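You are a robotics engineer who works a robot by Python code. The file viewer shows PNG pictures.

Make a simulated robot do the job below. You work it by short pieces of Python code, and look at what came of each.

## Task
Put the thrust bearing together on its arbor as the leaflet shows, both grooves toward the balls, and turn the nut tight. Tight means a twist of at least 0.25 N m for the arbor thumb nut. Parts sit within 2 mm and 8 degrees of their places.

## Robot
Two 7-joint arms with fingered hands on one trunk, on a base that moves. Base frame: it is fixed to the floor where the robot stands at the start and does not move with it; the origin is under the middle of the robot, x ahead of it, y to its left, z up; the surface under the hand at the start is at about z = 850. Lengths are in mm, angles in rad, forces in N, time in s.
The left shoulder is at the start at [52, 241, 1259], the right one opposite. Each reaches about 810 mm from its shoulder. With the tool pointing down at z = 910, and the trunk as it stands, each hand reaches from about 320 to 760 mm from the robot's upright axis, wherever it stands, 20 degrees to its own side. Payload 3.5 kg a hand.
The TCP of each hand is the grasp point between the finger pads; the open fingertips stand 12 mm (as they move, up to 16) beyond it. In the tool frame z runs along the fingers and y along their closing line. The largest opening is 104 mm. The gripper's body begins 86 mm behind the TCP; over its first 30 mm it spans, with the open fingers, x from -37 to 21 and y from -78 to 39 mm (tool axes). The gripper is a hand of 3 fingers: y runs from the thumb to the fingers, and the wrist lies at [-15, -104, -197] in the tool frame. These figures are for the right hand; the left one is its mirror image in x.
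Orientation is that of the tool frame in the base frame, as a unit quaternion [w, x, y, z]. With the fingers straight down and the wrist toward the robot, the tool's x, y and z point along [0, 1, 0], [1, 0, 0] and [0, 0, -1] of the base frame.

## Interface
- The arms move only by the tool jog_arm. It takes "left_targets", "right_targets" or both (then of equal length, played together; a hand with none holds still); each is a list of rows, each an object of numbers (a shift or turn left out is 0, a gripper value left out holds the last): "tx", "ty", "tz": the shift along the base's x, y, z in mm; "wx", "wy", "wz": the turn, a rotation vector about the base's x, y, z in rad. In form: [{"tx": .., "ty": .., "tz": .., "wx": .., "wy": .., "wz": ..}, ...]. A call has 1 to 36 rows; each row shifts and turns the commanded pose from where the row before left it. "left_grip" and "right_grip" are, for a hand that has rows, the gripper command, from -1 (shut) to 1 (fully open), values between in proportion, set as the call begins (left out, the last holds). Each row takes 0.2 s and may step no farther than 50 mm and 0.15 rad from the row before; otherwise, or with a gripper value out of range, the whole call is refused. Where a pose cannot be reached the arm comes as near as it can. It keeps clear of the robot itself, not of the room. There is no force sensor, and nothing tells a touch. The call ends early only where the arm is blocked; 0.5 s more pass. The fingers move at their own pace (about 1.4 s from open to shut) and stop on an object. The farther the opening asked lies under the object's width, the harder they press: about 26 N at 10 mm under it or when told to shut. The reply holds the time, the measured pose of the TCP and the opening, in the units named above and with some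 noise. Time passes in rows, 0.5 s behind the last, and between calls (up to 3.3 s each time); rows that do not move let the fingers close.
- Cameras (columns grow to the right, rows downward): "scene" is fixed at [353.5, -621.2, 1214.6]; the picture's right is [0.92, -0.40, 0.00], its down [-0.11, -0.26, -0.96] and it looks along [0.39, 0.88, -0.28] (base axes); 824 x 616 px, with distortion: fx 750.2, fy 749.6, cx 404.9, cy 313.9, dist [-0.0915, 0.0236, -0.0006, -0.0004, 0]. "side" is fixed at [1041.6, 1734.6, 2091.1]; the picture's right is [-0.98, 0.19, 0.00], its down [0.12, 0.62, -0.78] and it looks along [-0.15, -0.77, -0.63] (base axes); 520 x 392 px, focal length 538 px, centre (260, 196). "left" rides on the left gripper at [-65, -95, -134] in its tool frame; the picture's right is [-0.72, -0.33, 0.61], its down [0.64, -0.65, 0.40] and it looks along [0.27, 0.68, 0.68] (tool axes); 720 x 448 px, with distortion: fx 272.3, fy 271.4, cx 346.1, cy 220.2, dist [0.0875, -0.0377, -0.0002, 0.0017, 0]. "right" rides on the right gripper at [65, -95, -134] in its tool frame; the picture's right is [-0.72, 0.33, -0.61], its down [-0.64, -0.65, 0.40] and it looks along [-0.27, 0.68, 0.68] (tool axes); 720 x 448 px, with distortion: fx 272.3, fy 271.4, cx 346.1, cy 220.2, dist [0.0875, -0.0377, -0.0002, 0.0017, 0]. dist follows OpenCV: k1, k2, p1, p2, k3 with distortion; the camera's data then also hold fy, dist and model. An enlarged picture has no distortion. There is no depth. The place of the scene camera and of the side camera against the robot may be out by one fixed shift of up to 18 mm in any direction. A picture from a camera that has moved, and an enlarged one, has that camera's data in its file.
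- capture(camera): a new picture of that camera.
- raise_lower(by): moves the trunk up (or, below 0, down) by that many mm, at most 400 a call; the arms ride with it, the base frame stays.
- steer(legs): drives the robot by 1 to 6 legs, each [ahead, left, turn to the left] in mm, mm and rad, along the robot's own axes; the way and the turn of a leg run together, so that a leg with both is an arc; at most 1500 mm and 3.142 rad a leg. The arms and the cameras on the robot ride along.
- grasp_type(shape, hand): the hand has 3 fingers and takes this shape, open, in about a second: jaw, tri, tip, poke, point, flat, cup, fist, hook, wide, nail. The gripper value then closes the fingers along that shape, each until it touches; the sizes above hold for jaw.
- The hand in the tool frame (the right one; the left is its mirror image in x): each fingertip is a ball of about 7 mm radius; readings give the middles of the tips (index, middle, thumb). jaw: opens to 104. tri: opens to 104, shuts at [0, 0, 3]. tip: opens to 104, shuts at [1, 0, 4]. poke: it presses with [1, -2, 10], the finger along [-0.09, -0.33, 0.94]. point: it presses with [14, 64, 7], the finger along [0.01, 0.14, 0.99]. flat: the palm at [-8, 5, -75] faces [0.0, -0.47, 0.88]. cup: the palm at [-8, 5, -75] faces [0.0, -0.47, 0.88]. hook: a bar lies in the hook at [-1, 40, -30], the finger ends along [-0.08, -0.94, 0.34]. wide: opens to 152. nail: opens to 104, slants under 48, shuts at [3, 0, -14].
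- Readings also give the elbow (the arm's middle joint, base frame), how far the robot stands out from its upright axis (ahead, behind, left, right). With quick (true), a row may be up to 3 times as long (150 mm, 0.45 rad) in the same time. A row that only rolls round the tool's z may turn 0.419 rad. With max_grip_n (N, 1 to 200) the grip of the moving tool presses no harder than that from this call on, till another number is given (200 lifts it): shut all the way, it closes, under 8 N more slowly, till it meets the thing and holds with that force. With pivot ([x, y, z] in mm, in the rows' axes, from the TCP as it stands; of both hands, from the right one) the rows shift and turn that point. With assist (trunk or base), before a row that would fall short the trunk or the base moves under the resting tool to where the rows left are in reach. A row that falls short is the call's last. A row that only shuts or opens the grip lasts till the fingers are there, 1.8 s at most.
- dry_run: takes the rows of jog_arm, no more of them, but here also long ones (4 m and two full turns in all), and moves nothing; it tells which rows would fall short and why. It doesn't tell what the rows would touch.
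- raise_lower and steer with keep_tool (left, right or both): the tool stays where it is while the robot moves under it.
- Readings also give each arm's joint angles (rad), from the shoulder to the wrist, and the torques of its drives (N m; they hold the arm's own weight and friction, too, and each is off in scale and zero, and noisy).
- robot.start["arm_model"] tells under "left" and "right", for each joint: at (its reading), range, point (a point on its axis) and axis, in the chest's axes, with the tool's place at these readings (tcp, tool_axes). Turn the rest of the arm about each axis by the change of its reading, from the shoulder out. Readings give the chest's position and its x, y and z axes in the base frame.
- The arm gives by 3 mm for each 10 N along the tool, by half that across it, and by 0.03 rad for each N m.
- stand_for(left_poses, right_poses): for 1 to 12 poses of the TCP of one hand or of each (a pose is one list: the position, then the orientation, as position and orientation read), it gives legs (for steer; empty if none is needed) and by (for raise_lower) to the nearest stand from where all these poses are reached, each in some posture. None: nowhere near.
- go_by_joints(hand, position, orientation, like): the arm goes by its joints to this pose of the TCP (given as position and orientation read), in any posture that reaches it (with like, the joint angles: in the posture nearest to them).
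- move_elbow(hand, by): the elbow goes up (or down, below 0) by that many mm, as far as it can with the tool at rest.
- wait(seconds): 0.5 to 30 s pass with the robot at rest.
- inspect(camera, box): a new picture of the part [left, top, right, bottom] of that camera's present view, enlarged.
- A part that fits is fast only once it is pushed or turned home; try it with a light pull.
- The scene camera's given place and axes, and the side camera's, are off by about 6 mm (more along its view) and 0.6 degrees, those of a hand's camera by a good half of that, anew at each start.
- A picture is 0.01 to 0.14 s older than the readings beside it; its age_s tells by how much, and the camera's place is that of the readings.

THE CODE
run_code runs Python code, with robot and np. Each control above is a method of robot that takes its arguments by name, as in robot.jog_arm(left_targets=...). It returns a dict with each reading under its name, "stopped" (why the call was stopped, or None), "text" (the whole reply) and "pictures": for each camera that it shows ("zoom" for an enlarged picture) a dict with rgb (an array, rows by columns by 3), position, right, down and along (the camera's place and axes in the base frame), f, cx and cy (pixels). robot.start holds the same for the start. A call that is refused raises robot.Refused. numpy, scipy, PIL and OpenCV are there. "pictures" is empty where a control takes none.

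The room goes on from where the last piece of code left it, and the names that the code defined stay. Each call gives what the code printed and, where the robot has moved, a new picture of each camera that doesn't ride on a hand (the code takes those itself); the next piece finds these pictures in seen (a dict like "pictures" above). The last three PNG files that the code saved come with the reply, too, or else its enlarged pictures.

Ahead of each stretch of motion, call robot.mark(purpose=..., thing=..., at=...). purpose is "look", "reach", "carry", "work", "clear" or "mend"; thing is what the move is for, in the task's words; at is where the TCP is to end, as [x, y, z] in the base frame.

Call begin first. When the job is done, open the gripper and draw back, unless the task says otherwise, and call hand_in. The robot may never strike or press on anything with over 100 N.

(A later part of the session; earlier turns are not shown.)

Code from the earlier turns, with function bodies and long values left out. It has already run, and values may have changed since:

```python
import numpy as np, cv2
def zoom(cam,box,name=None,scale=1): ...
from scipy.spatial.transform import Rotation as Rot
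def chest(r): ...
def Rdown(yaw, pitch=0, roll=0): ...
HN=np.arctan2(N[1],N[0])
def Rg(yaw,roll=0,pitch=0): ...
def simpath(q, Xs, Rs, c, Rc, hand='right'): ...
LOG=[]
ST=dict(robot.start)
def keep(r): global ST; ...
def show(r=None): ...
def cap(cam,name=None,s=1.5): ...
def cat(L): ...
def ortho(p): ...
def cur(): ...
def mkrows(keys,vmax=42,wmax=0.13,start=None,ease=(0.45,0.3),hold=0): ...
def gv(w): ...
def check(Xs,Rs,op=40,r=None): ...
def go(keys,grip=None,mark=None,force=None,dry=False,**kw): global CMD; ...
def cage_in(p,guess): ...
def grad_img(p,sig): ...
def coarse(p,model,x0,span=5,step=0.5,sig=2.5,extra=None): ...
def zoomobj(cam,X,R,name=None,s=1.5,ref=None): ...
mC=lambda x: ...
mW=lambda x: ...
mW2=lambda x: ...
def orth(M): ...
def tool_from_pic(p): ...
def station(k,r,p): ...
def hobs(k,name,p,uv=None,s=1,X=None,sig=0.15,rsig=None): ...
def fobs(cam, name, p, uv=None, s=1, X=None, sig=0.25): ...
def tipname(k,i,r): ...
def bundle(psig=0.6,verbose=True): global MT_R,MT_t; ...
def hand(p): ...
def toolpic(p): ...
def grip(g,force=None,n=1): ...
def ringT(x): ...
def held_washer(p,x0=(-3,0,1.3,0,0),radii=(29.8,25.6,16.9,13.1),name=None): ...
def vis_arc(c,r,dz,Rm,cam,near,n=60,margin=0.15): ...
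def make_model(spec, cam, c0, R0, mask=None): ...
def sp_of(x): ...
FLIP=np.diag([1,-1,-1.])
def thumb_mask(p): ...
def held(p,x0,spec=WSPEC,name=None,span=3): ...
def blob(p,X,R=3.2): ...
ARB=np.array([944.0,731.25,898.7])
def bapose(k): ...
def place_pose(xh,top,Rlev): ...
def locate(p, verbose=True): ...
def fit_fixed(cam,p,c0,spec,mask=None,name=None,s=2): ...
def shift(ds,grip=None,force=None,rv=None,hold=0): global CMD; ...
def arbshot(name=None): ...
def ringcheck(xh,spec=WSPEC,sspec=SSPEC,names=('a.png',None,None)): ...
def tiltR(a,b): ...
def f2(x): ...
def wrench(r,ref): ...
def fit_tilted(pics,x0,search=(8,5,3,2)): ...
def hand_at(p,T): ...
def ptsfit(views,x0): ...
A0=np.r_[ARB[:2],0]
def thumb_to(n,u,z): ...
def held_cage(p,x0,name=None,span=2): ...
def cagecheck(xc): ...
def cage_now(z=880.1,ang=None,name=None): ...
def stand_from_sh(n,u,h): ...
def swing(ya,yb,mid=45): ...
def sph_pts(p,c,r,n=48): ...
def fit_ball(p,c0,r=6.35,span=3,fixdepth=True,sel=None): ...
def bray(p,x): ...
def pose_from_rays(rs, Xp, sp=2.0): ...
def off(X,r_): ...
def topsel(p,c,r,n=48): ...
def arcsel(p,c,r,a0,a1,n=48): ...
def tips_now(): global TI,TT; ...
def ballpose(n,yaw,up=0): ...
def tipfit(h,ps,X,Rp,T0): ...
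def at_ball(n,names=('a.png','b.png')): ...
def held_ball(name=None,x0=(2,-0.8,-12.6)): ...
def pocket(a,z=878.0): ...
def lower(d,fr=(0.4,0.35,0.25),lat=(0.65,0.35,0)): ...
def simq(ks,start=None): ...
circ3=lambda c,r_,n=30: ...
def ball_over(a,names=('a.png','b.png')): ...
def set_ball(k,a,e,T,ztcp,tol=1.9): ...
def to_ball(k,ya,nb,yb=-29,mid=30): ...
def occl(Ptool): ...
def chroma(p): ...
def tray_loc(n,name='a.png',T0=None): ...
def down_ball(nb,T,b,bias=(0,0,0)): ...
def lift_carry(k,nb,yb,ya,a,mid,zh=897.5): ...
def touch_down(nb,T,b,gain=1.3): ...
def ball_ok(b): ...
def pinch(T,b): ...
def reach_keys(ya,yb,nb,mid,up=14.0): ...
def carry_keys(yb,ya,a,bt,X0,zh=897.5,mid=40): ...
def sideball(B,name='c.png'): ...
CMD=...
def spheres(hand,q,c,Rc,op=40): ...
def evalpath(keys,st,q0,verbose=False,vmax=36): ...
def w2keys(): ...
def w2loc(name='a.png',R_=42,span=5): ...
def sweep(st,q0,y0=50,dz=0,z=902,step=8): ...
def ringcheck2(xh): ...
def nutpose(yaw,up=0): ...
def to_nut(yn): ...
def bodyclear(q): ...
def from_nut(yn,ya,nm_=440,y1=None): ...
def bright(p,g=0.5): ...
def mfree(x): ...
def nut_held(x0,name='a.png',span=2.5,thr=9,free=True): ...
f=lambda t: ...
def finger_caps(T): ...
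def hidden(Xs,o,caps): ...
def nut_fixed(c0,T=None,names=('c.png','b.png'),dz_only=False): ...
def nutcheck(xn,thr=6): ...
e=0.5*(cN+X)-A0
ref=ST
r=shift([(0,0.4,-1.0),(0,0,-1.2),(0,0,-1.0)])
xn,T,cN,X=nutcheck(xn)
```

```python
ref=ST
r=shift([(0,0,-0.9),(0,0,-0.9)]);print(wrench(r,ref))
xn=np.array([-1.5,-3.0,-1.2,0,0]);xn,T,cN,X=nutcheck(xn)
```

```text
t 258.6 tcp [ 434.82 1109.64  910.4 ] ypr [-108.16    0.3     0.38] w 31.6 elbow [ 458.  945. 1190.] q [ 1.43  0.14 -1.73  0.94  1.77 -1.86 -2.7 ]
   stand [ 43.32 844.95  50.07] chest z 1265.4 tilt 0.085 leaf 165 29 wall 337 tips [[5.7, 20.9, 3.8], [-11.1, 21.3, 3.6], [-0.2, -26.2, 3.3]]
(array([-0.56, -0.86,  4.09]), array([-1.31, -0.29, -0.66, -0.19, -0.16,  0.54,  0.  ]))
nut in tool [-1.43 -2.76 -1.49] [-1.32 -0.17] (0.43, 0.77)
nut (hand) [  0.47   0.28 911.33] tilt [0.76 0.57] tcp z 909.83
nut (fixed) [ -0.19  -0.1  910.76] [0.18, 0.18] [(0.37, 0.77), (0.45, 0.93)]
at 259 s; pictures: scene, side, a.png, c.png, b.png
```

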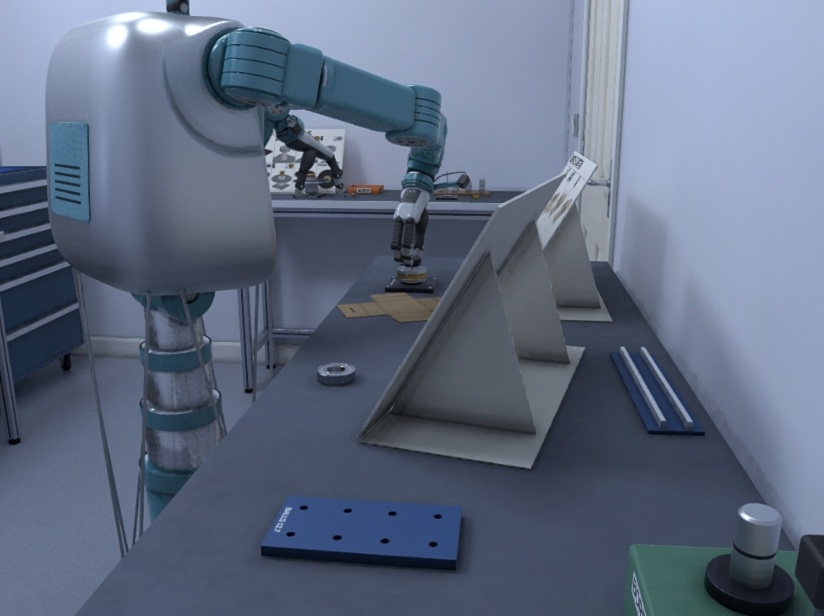

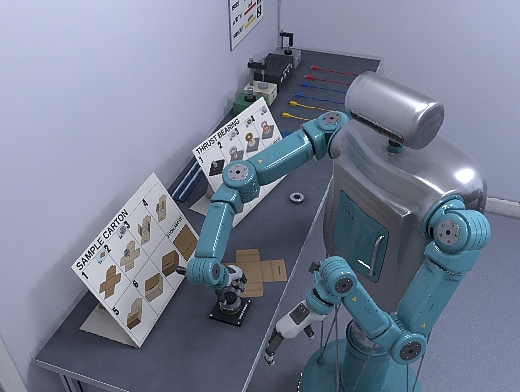

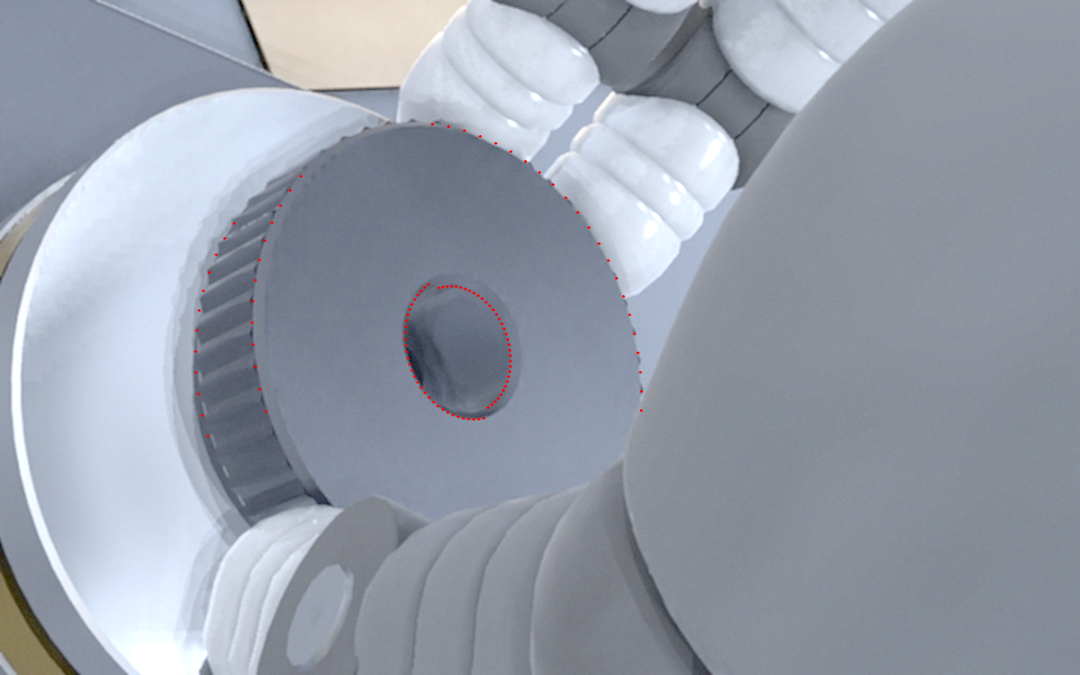

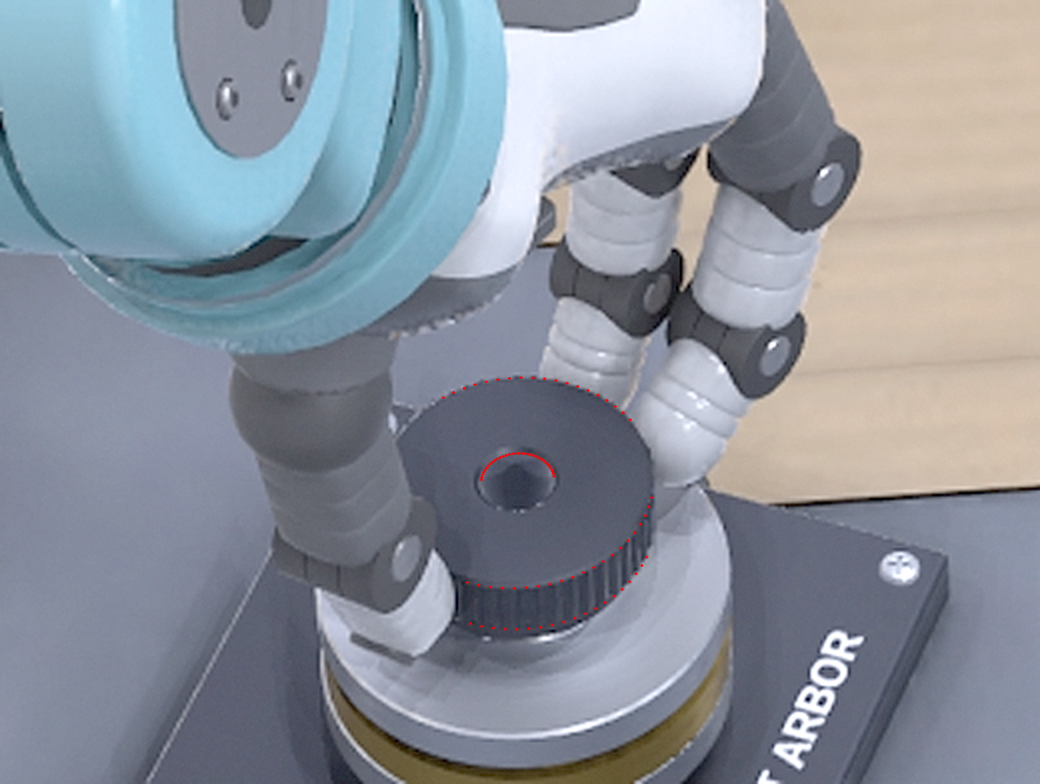

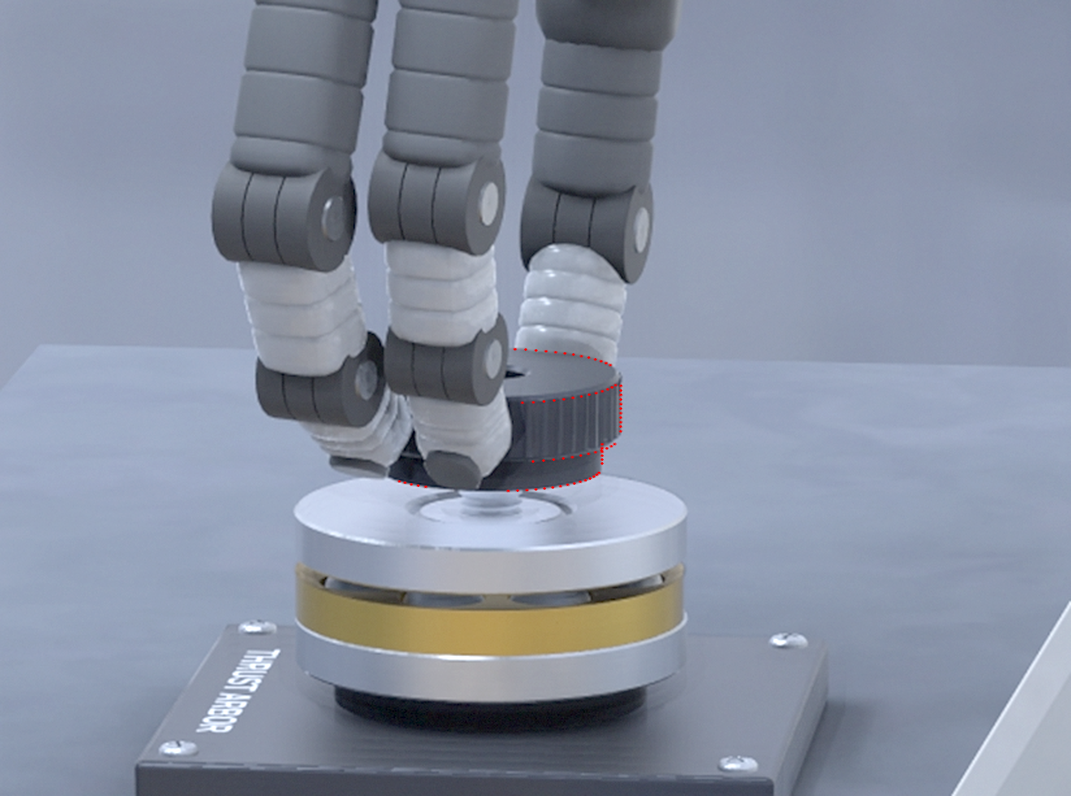

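```python
def turn(deg,dz=0.0,step=0.145,grip=None,force=None,piv=None,dxy=(0,0),ease=True,quick=False,pre=0):
    global CMD
    n=int(np.ceil(abs(np.radians(deg))/step+(1 if ease else 0)));w=np.ones(n)
    if ease and n>3: w[0]=w[-1]=0.5
    w/=w.sum();rows=[{'tx':0.0}]*pre+[dict(tx=float(dxy[0]*k),ty=float(dxy[1]*k),tz=float(dz*k),wz=float(np.radians(deg)*k)) for k in w]
    a=dict(right_targets=rows)
    if piv is not None: a['pivot']=[float(v) for v in piv]
    if grip is not None: a['right_grip']=grip
    if force is not None: a['max_grip_n']=force
    if quick: a['quick']=True
    r=keep(robot.jog_arm(**a));Rz=Rot.from_euler('z',deg,degrees=True).as_matrix();pv=np.zeros(3) if piv is None else np.array(piv)
    CMD=(CMD[0]+pv-Rz@pv+[dxy[0],dxy[1],dz],Rz@CMD[1]);show();print('   torques',r['right_joint torques']);return r
def pivot(x): return (cur()[1]@np.array([x[0],x[1],0]))*[1,1,0]
robot.mark(purpose='work',thing='thumb nut',at=[float(v) for v in np.r_[ARB[:2],909]])
r=turn(-100,dz=-0.3,piv=pivot([-1.6,-2.7]))
xn,T,cN,X=nutcheck(np.array([-1.5,-2.8,-1.5,0,0]))
```

```text
t 261.8 tcp [ 431.33 1111.98  910.1 ] ypr [151.61   0.16   0.17] w 31.7 elbow [ 538.  807. 1177.] q [ 1.32  0.68 -1.58  1.48  1.93 -1.01 -1.18]
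   stand [ 43.32 844.95  50.07] chest z 1265.5 tilt 0.085 leaf 127 18 wall 290 tips [[6.5, 20.1, 3.7], [-10.8, 19.5, 3.9], [-0.5, -28.0, 2.7]]
   torques [9.9, 0.04, 9.15, 2.47, 1.56, 0.4, 0.16]
nut in tool [-1.02 -4.7  -3.  ] [ 0.49 -0.08] (0.38, 0.75)
nut (hand) [ -0.11  -1.67 912.61] tilt [-0.43  0.68] tcp z 909.58
nut (fixed) [  0.07  -0.01 910.34] [0.09, 0.09] [(0.38, 0.64), (0.43, 0.86)]
at 262 s; pictures: scene, side, a.png, c.png, b.png
```

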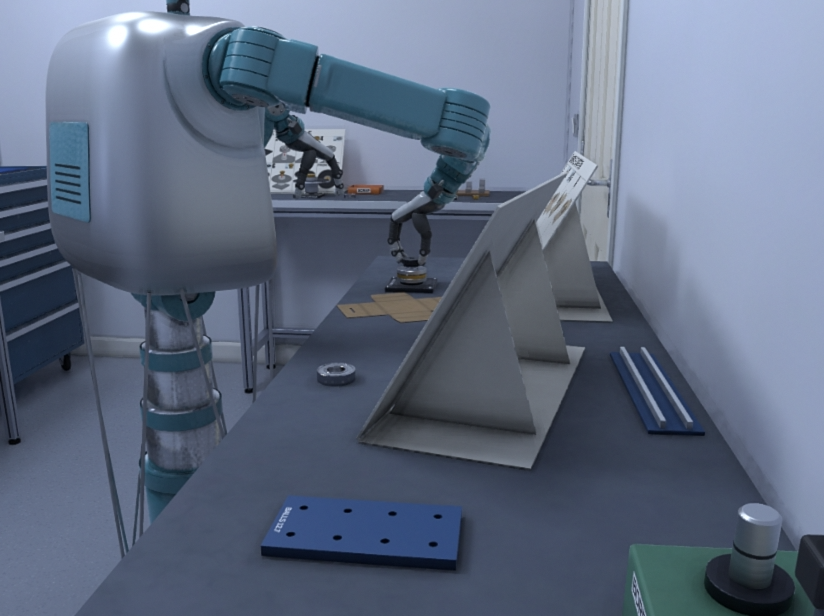

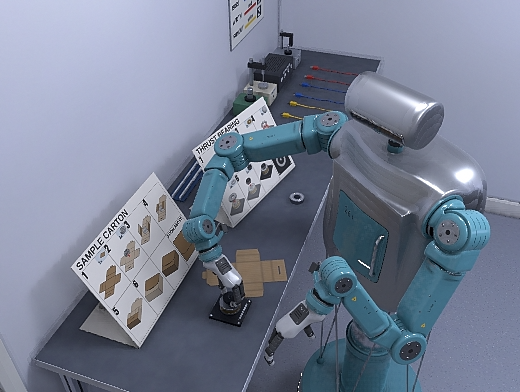

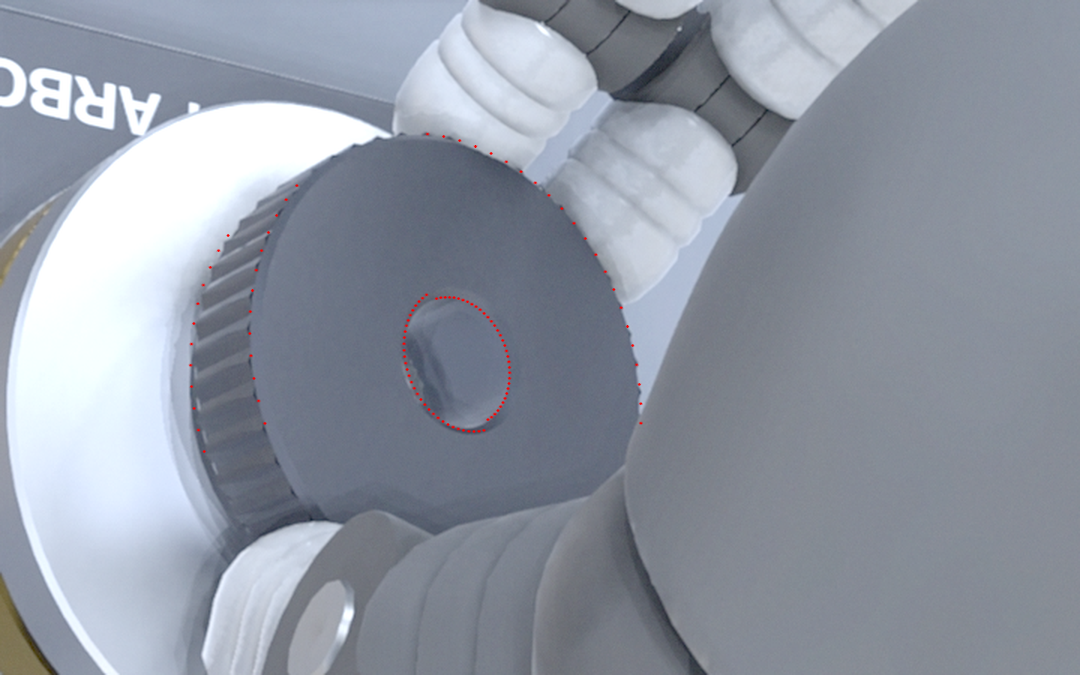

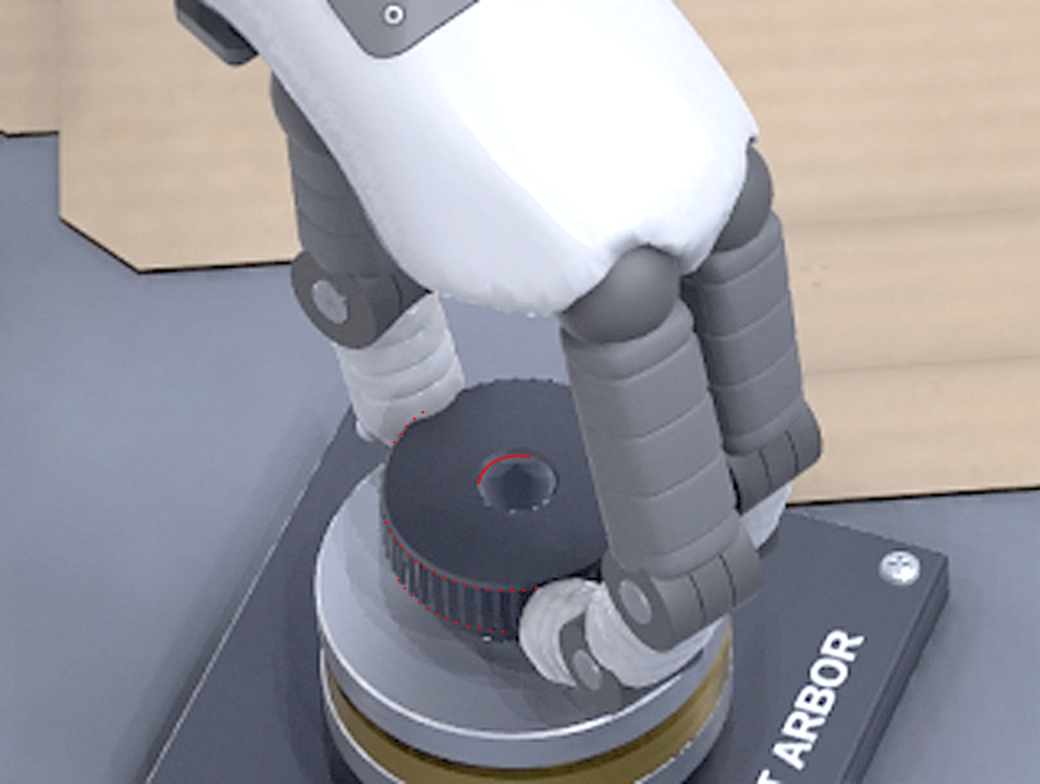

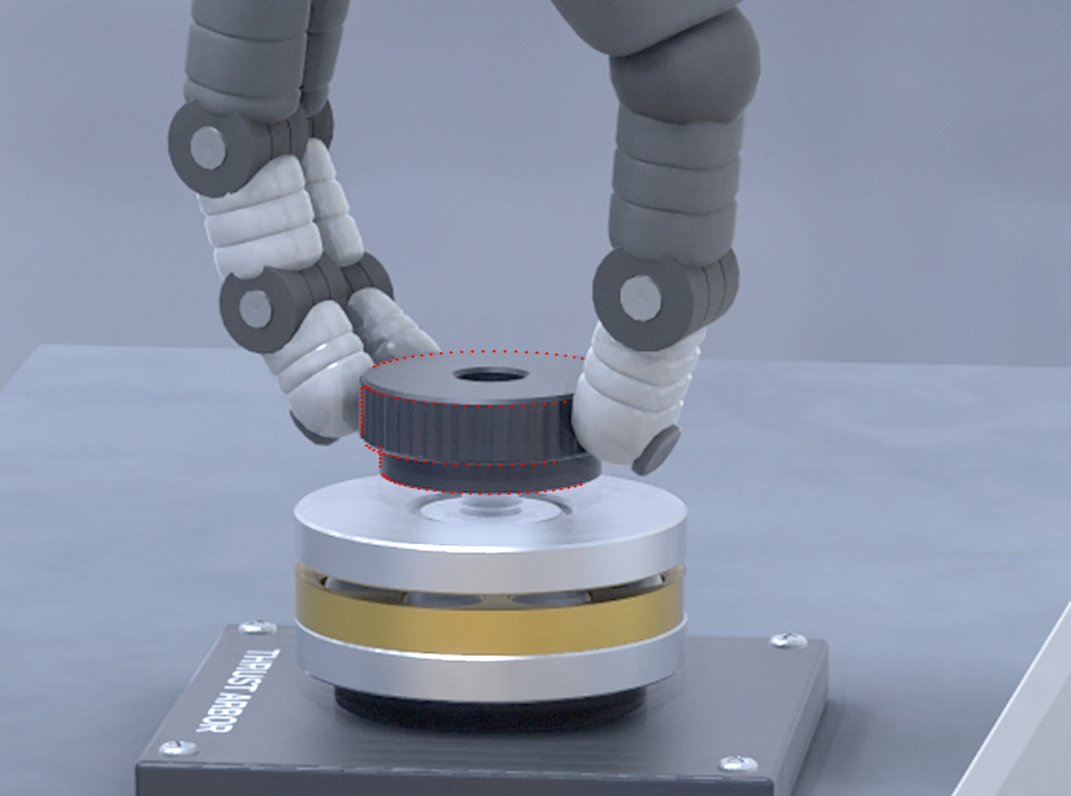

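```python
import inspect as _i
print('A0',A0,'ARB',ARB,'xn',xn)
for r in LOG[-4:]:
    print(r['t'],r['right_position'],r['right_grip_width'],r['right_joint torques'])
zoom('scene',[355,200,475,300],'s.png',6)
```

```text
A0 [944.   731.25   0.  ] ARB [944.   731.25 898.7 ] xn [-1.02 -4.7  -3.    0.01 -0.  ]
257.1 [942.8, 729.6, 913.5] 31.6 [12.9, -0.49, 6.45, 0.27, 0.29, -0.94, 0.05]
258.0 [941.1, 730.9, 910.8] 31.6 [12.8, -0.21, 6.54, 0.39, 0.29, -0.57, 0.0]
258.6 [941.2, 731.1, 910.4] 31.6 [11.49, -0.5, 5.88, 0.2, 0.13, -0.03, 0.0]
261.8 [939.4, 734.9, 910.1] 31.7 [9.9, 0.04, 9.15, 2.47, 1.56, 0.4, 0.16]
at 262 s; pictures: none, as the robot has not moved
```

```python
zoom('scene',[340,190,490,310],'a.png',1)
cap('right','b.png',1.5)
zoom('side',[180,250,280,335],'c.png',1.5)
T=locate(arbshot(),False);print(T[0],cur()[0],CMD[0]);print('axis in tool',T[1].T@(np.array([A0[0],A0[1],T[0][2]])-T[0]))
```

```text
[940.6  733.07 909.58] [939.4 734.9 910.1] [940.17 735.82 909.3 ]
axis in tool [-1.98 -3.32  0.02]
at 262 s; pictures: a.png, b.png, c.png
```

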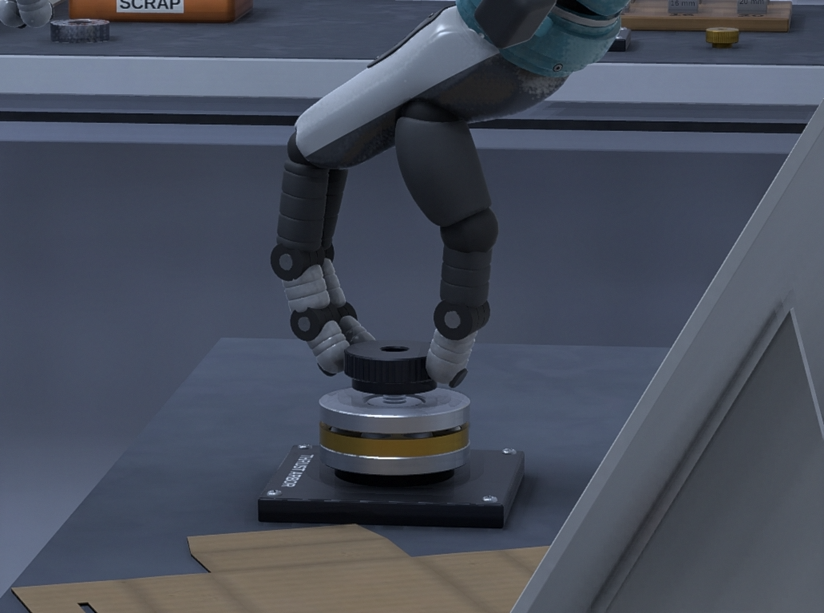

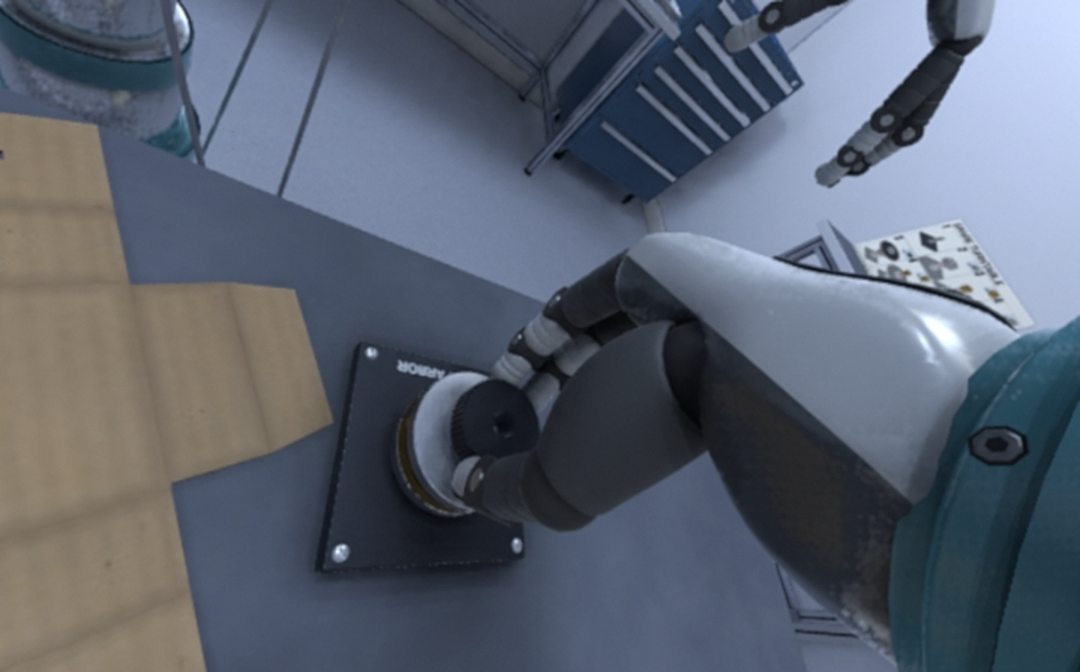

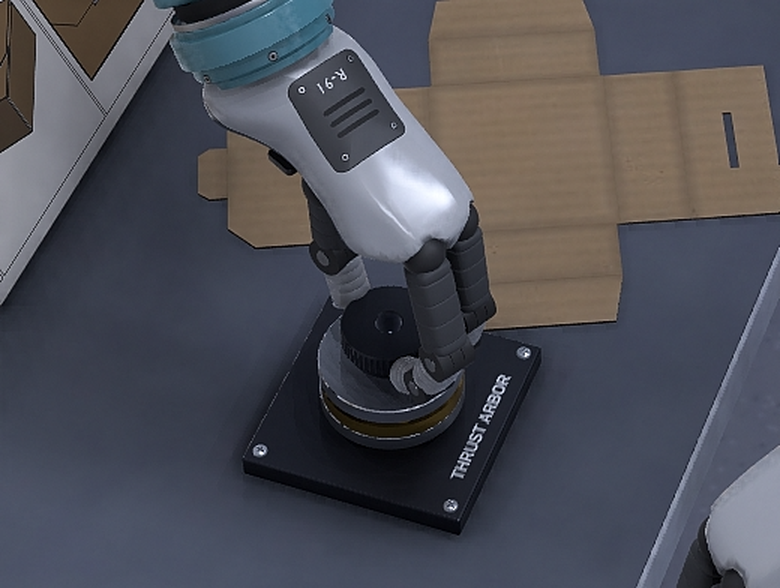

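```python
robot.mark(purpose='work',thing='thumb nut',at=[941.0,730.0,909.0])
try:
    r=turn(-135,dz=-0.4,step=0.2,piv=pivot([-1.7,-3.4]))
except robot.Refused as e:
    print('refused',e)
    r=turn(-135,dz=-0.4,step=0.145,piv=pivot([-1.7,-3.4]))
print(r["right joints allow a turn about the tool's z of"])
xn,T,cN,X=nutcheck(xn)
print('axis in tool',T[1].T@(np.array([A0[0],A0[1],T[0][2]])-T[0]),'true-read',T[0]-cur()[0],'true-cmd',T[0]-CMD[0])
```

```text
t 264.8 tcp [ 437.95 1115.34  910.9 ] ypr [17.21  0.02  0.36] w 31.0 elbow [ 496.  835. 1111.] q [ 1.07  0.48 -1.43  1.91  0.43 -1.82  1.86]
   stand [ 43.32 844.95  50.07] chest z 1265.4 tilt 0.085 leaf 137 18 wall 331 tips [[5.5, 21.5, 3.6], [-11.0, 21.3, 4.2], [-0.7, -28.2, 3.1]]
   torques [10.01, -0.4, 9.09, 2.81, -1.58, 0.98, 0.2]
[1.222, -4.538]
nut in tool [-1.99 -3.72 -1.47] [ 0.29 -0.28] (0.39, 0.77)
nut (hand) [ -1.02   0.56 911.11] tilt [ 0.32 -0.16] tcp z 909.65
nut (fixed) [ -0.15  -0.04 909.81] [0.06, 0.06] [(0.44, 0.74), (0.49, 0.78)]
axis in tool [-2.3  -2.6  -0.01] true-read [ 0.26 -1.53 -1.25] true-cmd [-0.03 -1.72  0.75]
at 265 s; pictures: scene, side, a.png, c.png, b.png
```

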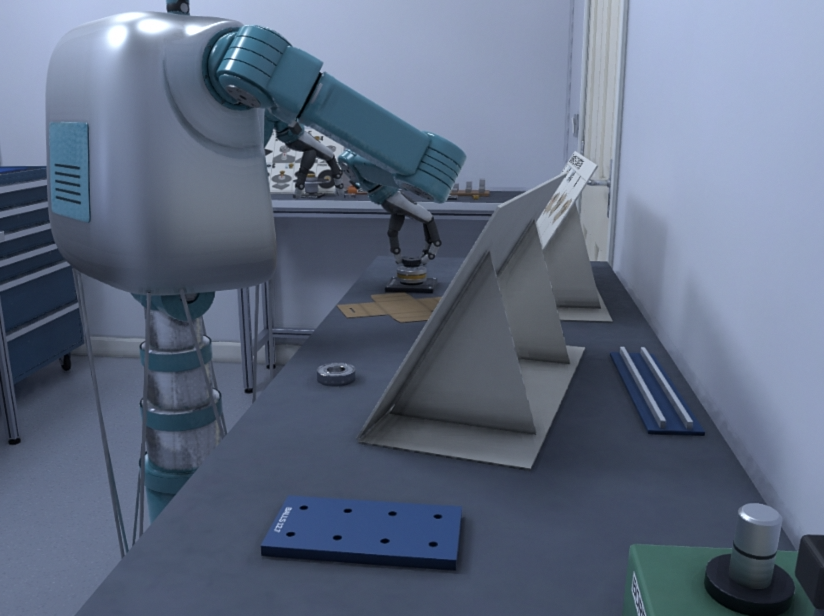

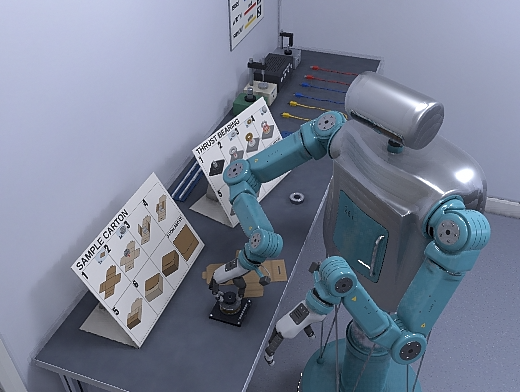

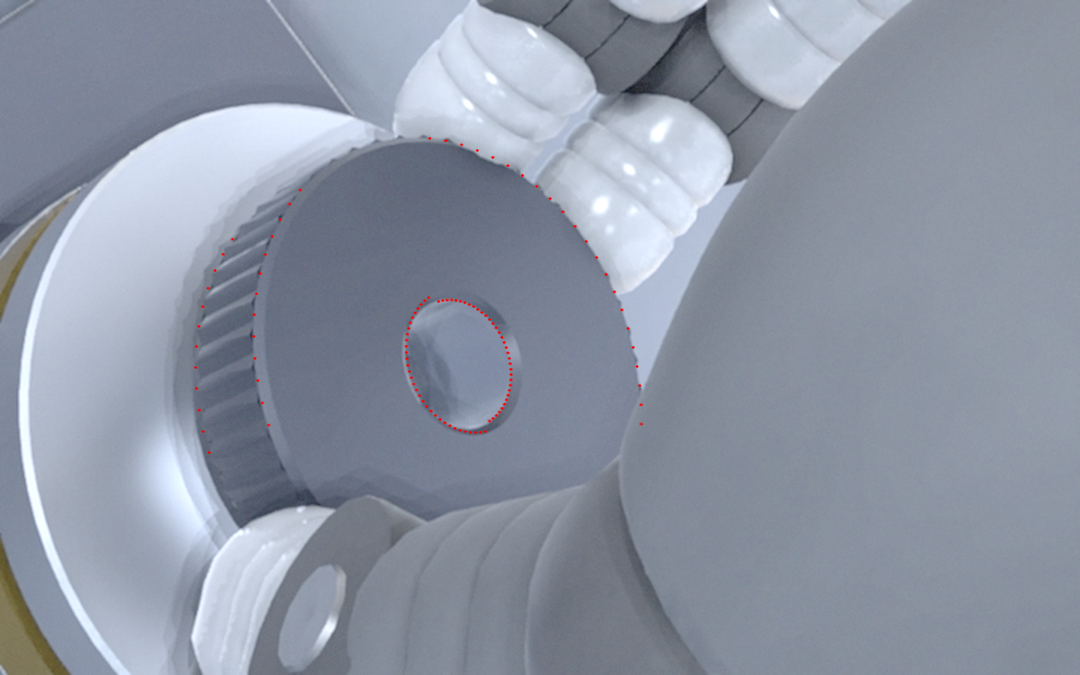

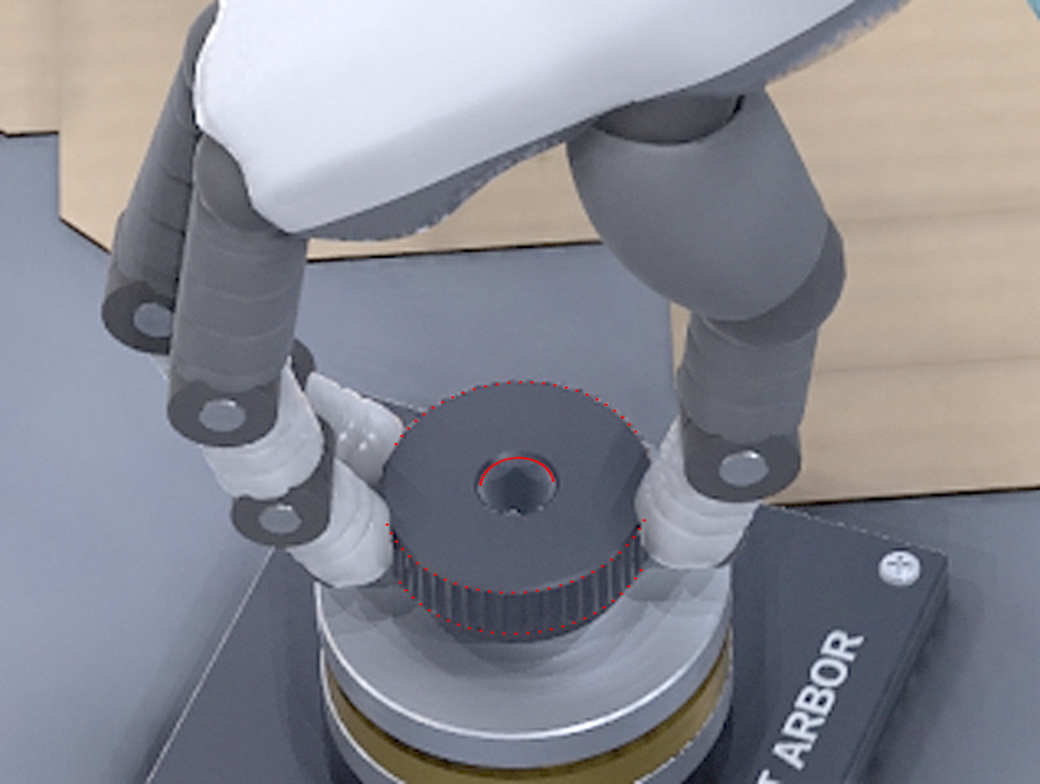

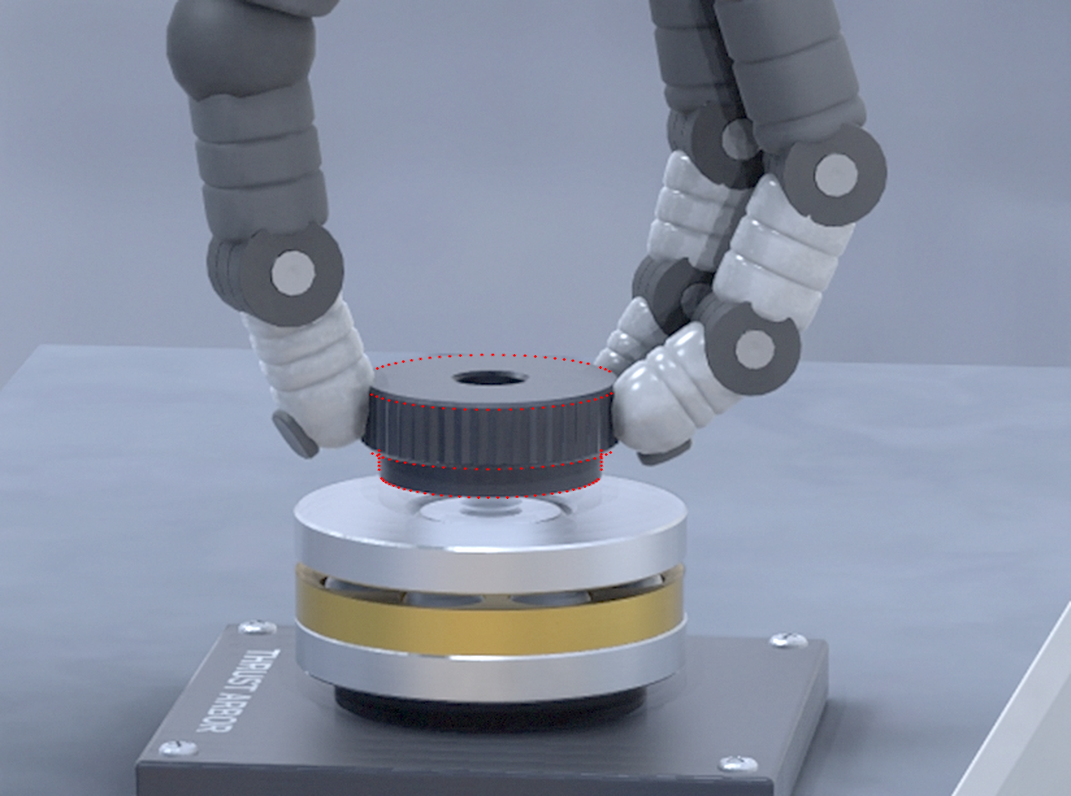

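```python
M=robot.start['arm_model']['right']
print({k:(v if k!='joints' else [(j['range']) for j in v]) for k,v in M.items()} if isinstance(M,dict) else M)
pv=pivot([-1.7,-3.4])
def dry_turn(degs):
    rows=[]
    for d in degs:
        n=int(np.ceil(abs(d)/30))
        rows+=[dict(wz=float(np.radians(d)/n))]*n
    try:
        print(degs,robot.dry_run(right_targets=rows,pivot=[float(v) for v in pv])['text'][:600])
    except Exception as e:
        print('x',e);print(degs,robot.dry_run(right_targets=rows)['text'][:600])
for d in ([-15],[-30],[-50],[235],[245],[255],[-30,275],[245,-275]):
    dry_turn(d)
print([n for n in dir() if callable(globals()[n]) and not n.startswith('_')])
```

```text
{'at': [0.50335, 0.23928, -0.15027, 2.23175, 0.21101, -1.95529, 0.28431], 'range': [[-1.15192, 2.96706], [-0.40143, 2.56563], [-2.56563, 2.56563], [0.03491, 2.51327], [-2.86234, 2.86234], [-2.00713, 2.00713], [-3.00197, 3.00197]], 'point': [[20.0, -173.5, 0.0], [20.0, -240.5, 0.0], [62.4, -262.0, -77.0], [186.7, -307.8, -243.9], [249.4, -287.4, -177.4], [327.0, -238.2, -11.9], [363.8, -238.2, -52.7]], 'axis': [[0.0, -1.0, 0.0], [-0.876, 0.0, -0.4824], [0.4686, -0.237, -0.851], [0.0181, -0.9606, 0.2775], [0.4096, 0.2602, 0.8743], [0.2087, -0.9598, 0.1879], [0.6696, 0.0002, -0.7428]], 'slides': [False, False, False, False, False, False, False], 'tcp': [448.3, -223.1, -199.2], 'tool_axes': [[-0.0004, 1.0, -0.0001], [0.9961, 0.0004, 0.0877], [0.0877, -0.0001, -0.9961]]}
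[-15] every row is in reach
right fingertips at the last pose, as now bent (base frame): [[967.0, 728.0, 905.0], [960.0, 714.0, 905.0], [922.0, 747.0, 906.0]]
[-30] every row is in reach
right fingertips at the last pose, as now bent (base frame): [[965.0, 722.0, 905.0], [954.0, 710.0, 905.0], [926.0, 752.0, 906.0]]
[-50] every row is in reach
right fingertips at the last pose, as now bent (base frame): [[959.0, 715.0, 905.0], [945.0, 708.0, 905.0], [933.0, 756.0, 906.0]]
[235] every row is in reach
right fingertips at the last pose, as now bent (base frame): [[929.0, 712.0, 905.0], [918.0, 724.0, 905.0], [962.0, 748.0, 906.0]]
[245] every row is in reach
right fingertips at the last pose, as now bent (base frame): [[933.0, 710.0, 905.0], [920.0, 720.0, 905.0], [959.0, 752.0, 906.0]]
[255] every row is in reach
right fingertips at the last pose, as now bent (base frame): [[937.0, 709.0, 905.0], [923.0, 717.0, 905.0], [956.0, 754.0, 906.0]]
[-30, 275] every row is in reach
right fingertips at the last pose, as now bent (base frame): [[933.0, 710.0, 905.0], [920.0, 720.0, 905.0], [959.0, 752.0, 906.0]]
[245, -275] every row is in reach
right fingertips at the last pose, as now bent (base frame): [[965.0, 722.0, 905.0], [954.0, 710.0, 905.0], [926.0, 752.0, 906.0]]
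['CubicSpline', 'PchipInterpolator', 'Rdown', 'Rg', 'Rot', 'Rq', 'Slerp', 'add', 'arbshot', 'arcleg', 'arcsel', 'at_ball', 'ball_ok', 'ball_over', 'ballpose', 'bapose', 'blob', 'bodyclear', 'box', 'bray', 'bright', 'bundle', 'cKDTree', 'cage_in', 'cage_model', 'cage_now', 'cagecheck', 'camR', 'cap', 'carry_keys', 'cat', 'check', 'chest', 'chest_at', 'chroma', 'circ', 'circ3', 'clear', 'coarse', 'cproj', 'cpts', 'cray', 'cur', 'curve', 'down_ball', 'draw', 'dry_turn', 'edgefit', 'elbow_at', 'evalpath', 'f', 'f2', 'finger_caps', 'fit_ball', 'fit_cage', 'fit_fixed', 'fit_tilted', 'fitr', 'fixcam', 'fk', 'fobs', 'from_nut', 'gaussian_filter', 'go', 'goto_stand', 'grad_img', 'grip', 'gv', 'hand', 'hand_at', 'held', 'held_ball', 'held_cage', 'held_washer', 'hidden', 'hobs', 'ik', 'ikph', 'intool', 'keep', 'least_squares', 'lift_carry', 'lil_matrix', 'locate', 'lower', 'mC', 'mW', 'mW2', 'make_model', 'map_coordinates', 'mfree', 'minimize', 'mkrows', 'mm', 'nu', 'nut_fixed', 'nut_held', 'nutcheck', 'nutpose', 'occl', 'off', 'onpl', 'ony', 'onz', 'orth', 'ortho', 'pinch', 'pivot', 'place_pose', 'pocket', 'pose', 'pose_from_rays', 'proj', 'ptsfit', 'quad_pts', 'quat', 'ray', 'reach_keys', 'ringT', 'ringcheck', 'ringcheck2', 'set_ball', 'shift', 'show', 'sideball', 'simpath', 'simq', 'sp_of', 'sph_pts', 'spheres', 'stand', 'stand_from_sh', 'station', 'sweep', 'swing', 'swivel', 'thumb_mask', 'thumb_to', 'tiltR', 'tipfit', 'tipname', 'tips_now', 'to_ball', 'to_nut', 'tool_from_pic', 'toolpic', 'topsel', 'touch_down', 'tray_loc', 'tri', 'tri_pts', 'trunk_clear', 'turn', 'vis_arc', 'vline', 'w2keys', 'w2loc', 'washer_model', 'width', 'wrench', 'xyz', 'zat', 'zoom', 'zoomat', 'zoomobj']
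at 265 s; pictures: scene, side
```

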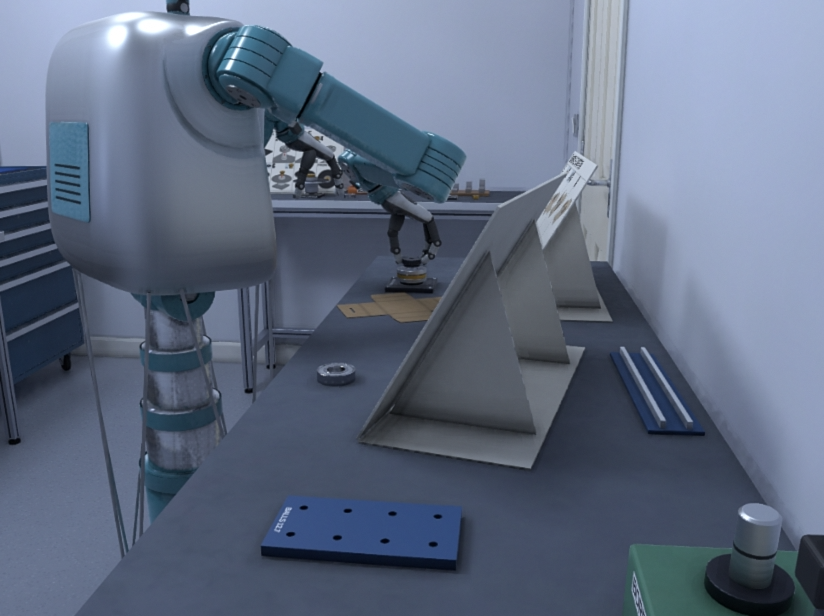

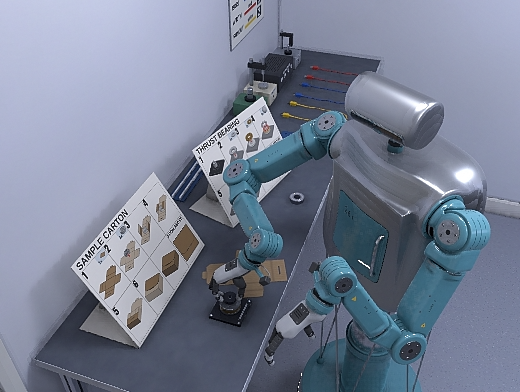

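```python
c,Rc=chest(ST);q0=np.array(ST['right_joint angles']);ax0=cur()[0]+pivot([-1.7,-3.4])
def simyaw(ys,q):
    Rs=[Rg(y) for y in ys];Xs=[ax0-(R_@np.array([-1.7,-3.4,0])) for R_ in Rs]
    o=simpath(q,Xs,Rs,c,Rc)
    for y,a in zip(ys,o): print(y,a[0].round(2),round(a[1],1),'leaf',round(a[2]),a[3],'elbow',a[5].round())
    return o[-1][0]
q1=simyaw(np.arange(12,-40,-10),q0);print()
q1=simyaw(np.arange(27,280,15),q0)
```

```text
12 [ 1.07  0.45 -1.41  1.87  0.43 -1.88  1.92] 0.0 leaf 141 24 elbow [ 493.  845. 1109.]
2 [ 1.05  0.39 -1.37  1.8   0.44 -1.98  2.03] 0.0 leaf 141 24 elbow [ 481.  857. 1102.]
-8 [ 1.15  0.35 -1.48  1.73  0.61 -2.01  2.26] 0.0 leaf 141 24 elbow [ 483.  878. 1124.]
-18 [ 1.24  0.31 -1.57  1.64  0.78 -2.01  2.47] 0.0 leaf 143 24 elbow [ 482.  896. 1144.]
-28 [ 1.29  0.26 -1.62  1.55  0.92 -2.01  2.64] 0.0 leaf 146 24 elbow [ 478.  910. 1157.]
-38 [ 1.33  0.23 -1.64  1.46  1.04 -2.01  2.78] 0.0 leaf 150 24 elbow [ 472.  920. 1165.]

27 [ 1.09  0.54 -1.46  1.95  0.42 -1.71  1.74] 0.0 leaf 129 18 elbow [ 509.  824. 1120.]
42 [ 1.12  0.63 -1.5   2.01  0.43 -1.5   1.55] 0.0 leaf 118 18 elbow [ 522.  802. 1133.]
57 [ 1.15  0.71 -1.53  2.03  0.48 -1.28  1.33] 0.0 leaf 111 18 elbow [ 533.  782. 1146.]
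72 [ 1.2   0.78 -1.57  2.01  0.58 -1.05  1.07] 0.0 leaf 108 18 elbow [ 541.  767. 1160.]
87 [ 1.26  0.82 -1.62  1.96  0.76 -0.84  0.75] 0.0 leaf 109 18 elbow [ 547.  760. 1175.]
102 [ 1.33  0.83 -1.68  1.88  1.05 -0.69  0.31] 0.0 leaf 113 18 elbow [ 551.  761. 1188.]
117 [ 1.32  0.81 -1.64  1.78  1.42 -0.68 -0.24] 0.0 leaf 114 18 elbow [ 550.  766. 1186.]
132 [ 1.28  0.76 -1.56  1.66  1.69 -0.82 -0.72] 0.0 leaf 115 18 elbow [ 545.  777. 1177.]
147 [ 1.27  0.69 -1.5   1.52  1.85 -1.   -1.07] 0.0 leaf 121 18 elbow [ 539.  796. 1170.]
162 [ 1.27  0.61 -1.48  1.38  1.93 -1.18 -1.36] 0.0 leaf 133 18 elbow [ 531.  821. 1167.]
177 [ 1.29  0.52 -1.49  1.25  1.96 -1.36 -1.61] 0.0 leaf 147 19 elbow [ 521.  848. 1168.]
192 [ 1.32  0.42 -1.51  1.12  1.96 -1.53 -1.84] 0.0 leaf 147 29 elbow [ 508.  875. 1170.]
207 [ 1.35  0.32 -1.55  1.01  1.93 -1.66 -2.07] 0.0 leaf 141 29 elbow [ 493.  900. 1174.]
222 [ 1.37  0.24 -1.59  0.94  1.88 -1.77 -2.29] 0.0 leaf 141 29 elbow [ 478.  920. 1178.]
237 [ 1.39  0.18 -1.65  0.91  1.81 -1.84 -2.51] 0.0 leaf 149 29 elbow [ 466.  935. 1182.]
252 [ 1.41  0.14 -1.7   0.93  1.74 -1.88 -2.7 ] 0.0 leaf 165 29 elbow [ 458.  944. 1187.]
267 [ 1.43  0.12 -1.76  1.    1.66 -1.9  -2.87] 0.0 leaf 184 27 elbow [ 455.  949. 1192.]
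at 265 s; pictures: none, as the robot has not moved
```

```python
AXC=np.array([943.3,732.9,0.])   # nut axis in the commanded frame
NT=np.array([-1.8,-2.8,0.])
def yawc(): return (np.degrees(Rot.from_matrix(CMD[1]@Rdown(HN).T).as_euler('ZYX')[0])+60)%360-60
def spin(to,dz=0.0,nt=NT,**kw):
    deg=to-yawc();Rz=Rot.from_euler('z',deg,degrees=True).as_matrix()
    pv=(AXC-CMD[0])*[1,1,0];end=CMD[0]+pv-Rz@pv;want=AXC-(Rz@CMD[1])@nt;d=(want-end)[:2]
    print('turn',round(deg,1),'pivot',pv,'dxy',d)
    return turn(deg,dz=dz,piv=pv,dxy=d,**kw)
def where():
    T=locate(arbshot(),False)
    print('true tcp',T[0],'axis in tool',T[1].T@(np.array([A0[0],A0[1],T[0][2]])-T[0]),'true-read',T[0]-cur()[0],'true-cmd',T[0]-CMD[0]);return T
print(yawc(),CMD[0])
robot.mark(purpose='reach',thing='thumb nut',at=[float(v) for v in (AXC-Rg(258)@NT+[0,0,CMD[0][2]])])
r=spin(258,grip=gv(64),force=10,pre=1,step=0.25)
T=where()
X=nut_fixed(np.array([A0[0],A0[1],909.8]),T,names=(None,'b.png'))
```

```text
17.000170171470728 [947.09 734.59 908.9 ]
turn 241.0 pivot [-3.79 -1.69 -0.  ] dxy [-0.22  0.86]
t 270.0 tcp [ 434.81 1109.28  909.1 ] ypr [-101.69    0.49   -0.15] w 64.8 elbow [ 459.  949. 1196.] q [ 1.46  0.13 -1.81  0.97  1.79 -1.84 -2.78]
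   stand [ 43.32 844.95  50.07] chest z 1265.1 tilt 0.086 leaf 172 29 wall 347 tips [[5.1, 39.2, 3.8], [-10.3, 39.0, 3.8], [0.1, -39.8, 3.4]]
   torques [11.58, -0.46, 5.8, 0.08, 0.17, -0.8, 0.05]
true tcp [942.94 728.72 908.71] axis in tool [-0.93 -2.58  0.02] true-read [ 1.94 -2.08 -0.39] true-cmd [ 0.22 -0.91 -0.19]
nut (fixed) [ -0.24  -0.06 909.82] [0.12, 0.12] [(0.43, 0.72), (0.47, 0.76)]
at 270 s; pictures: scene, side, b.png
```

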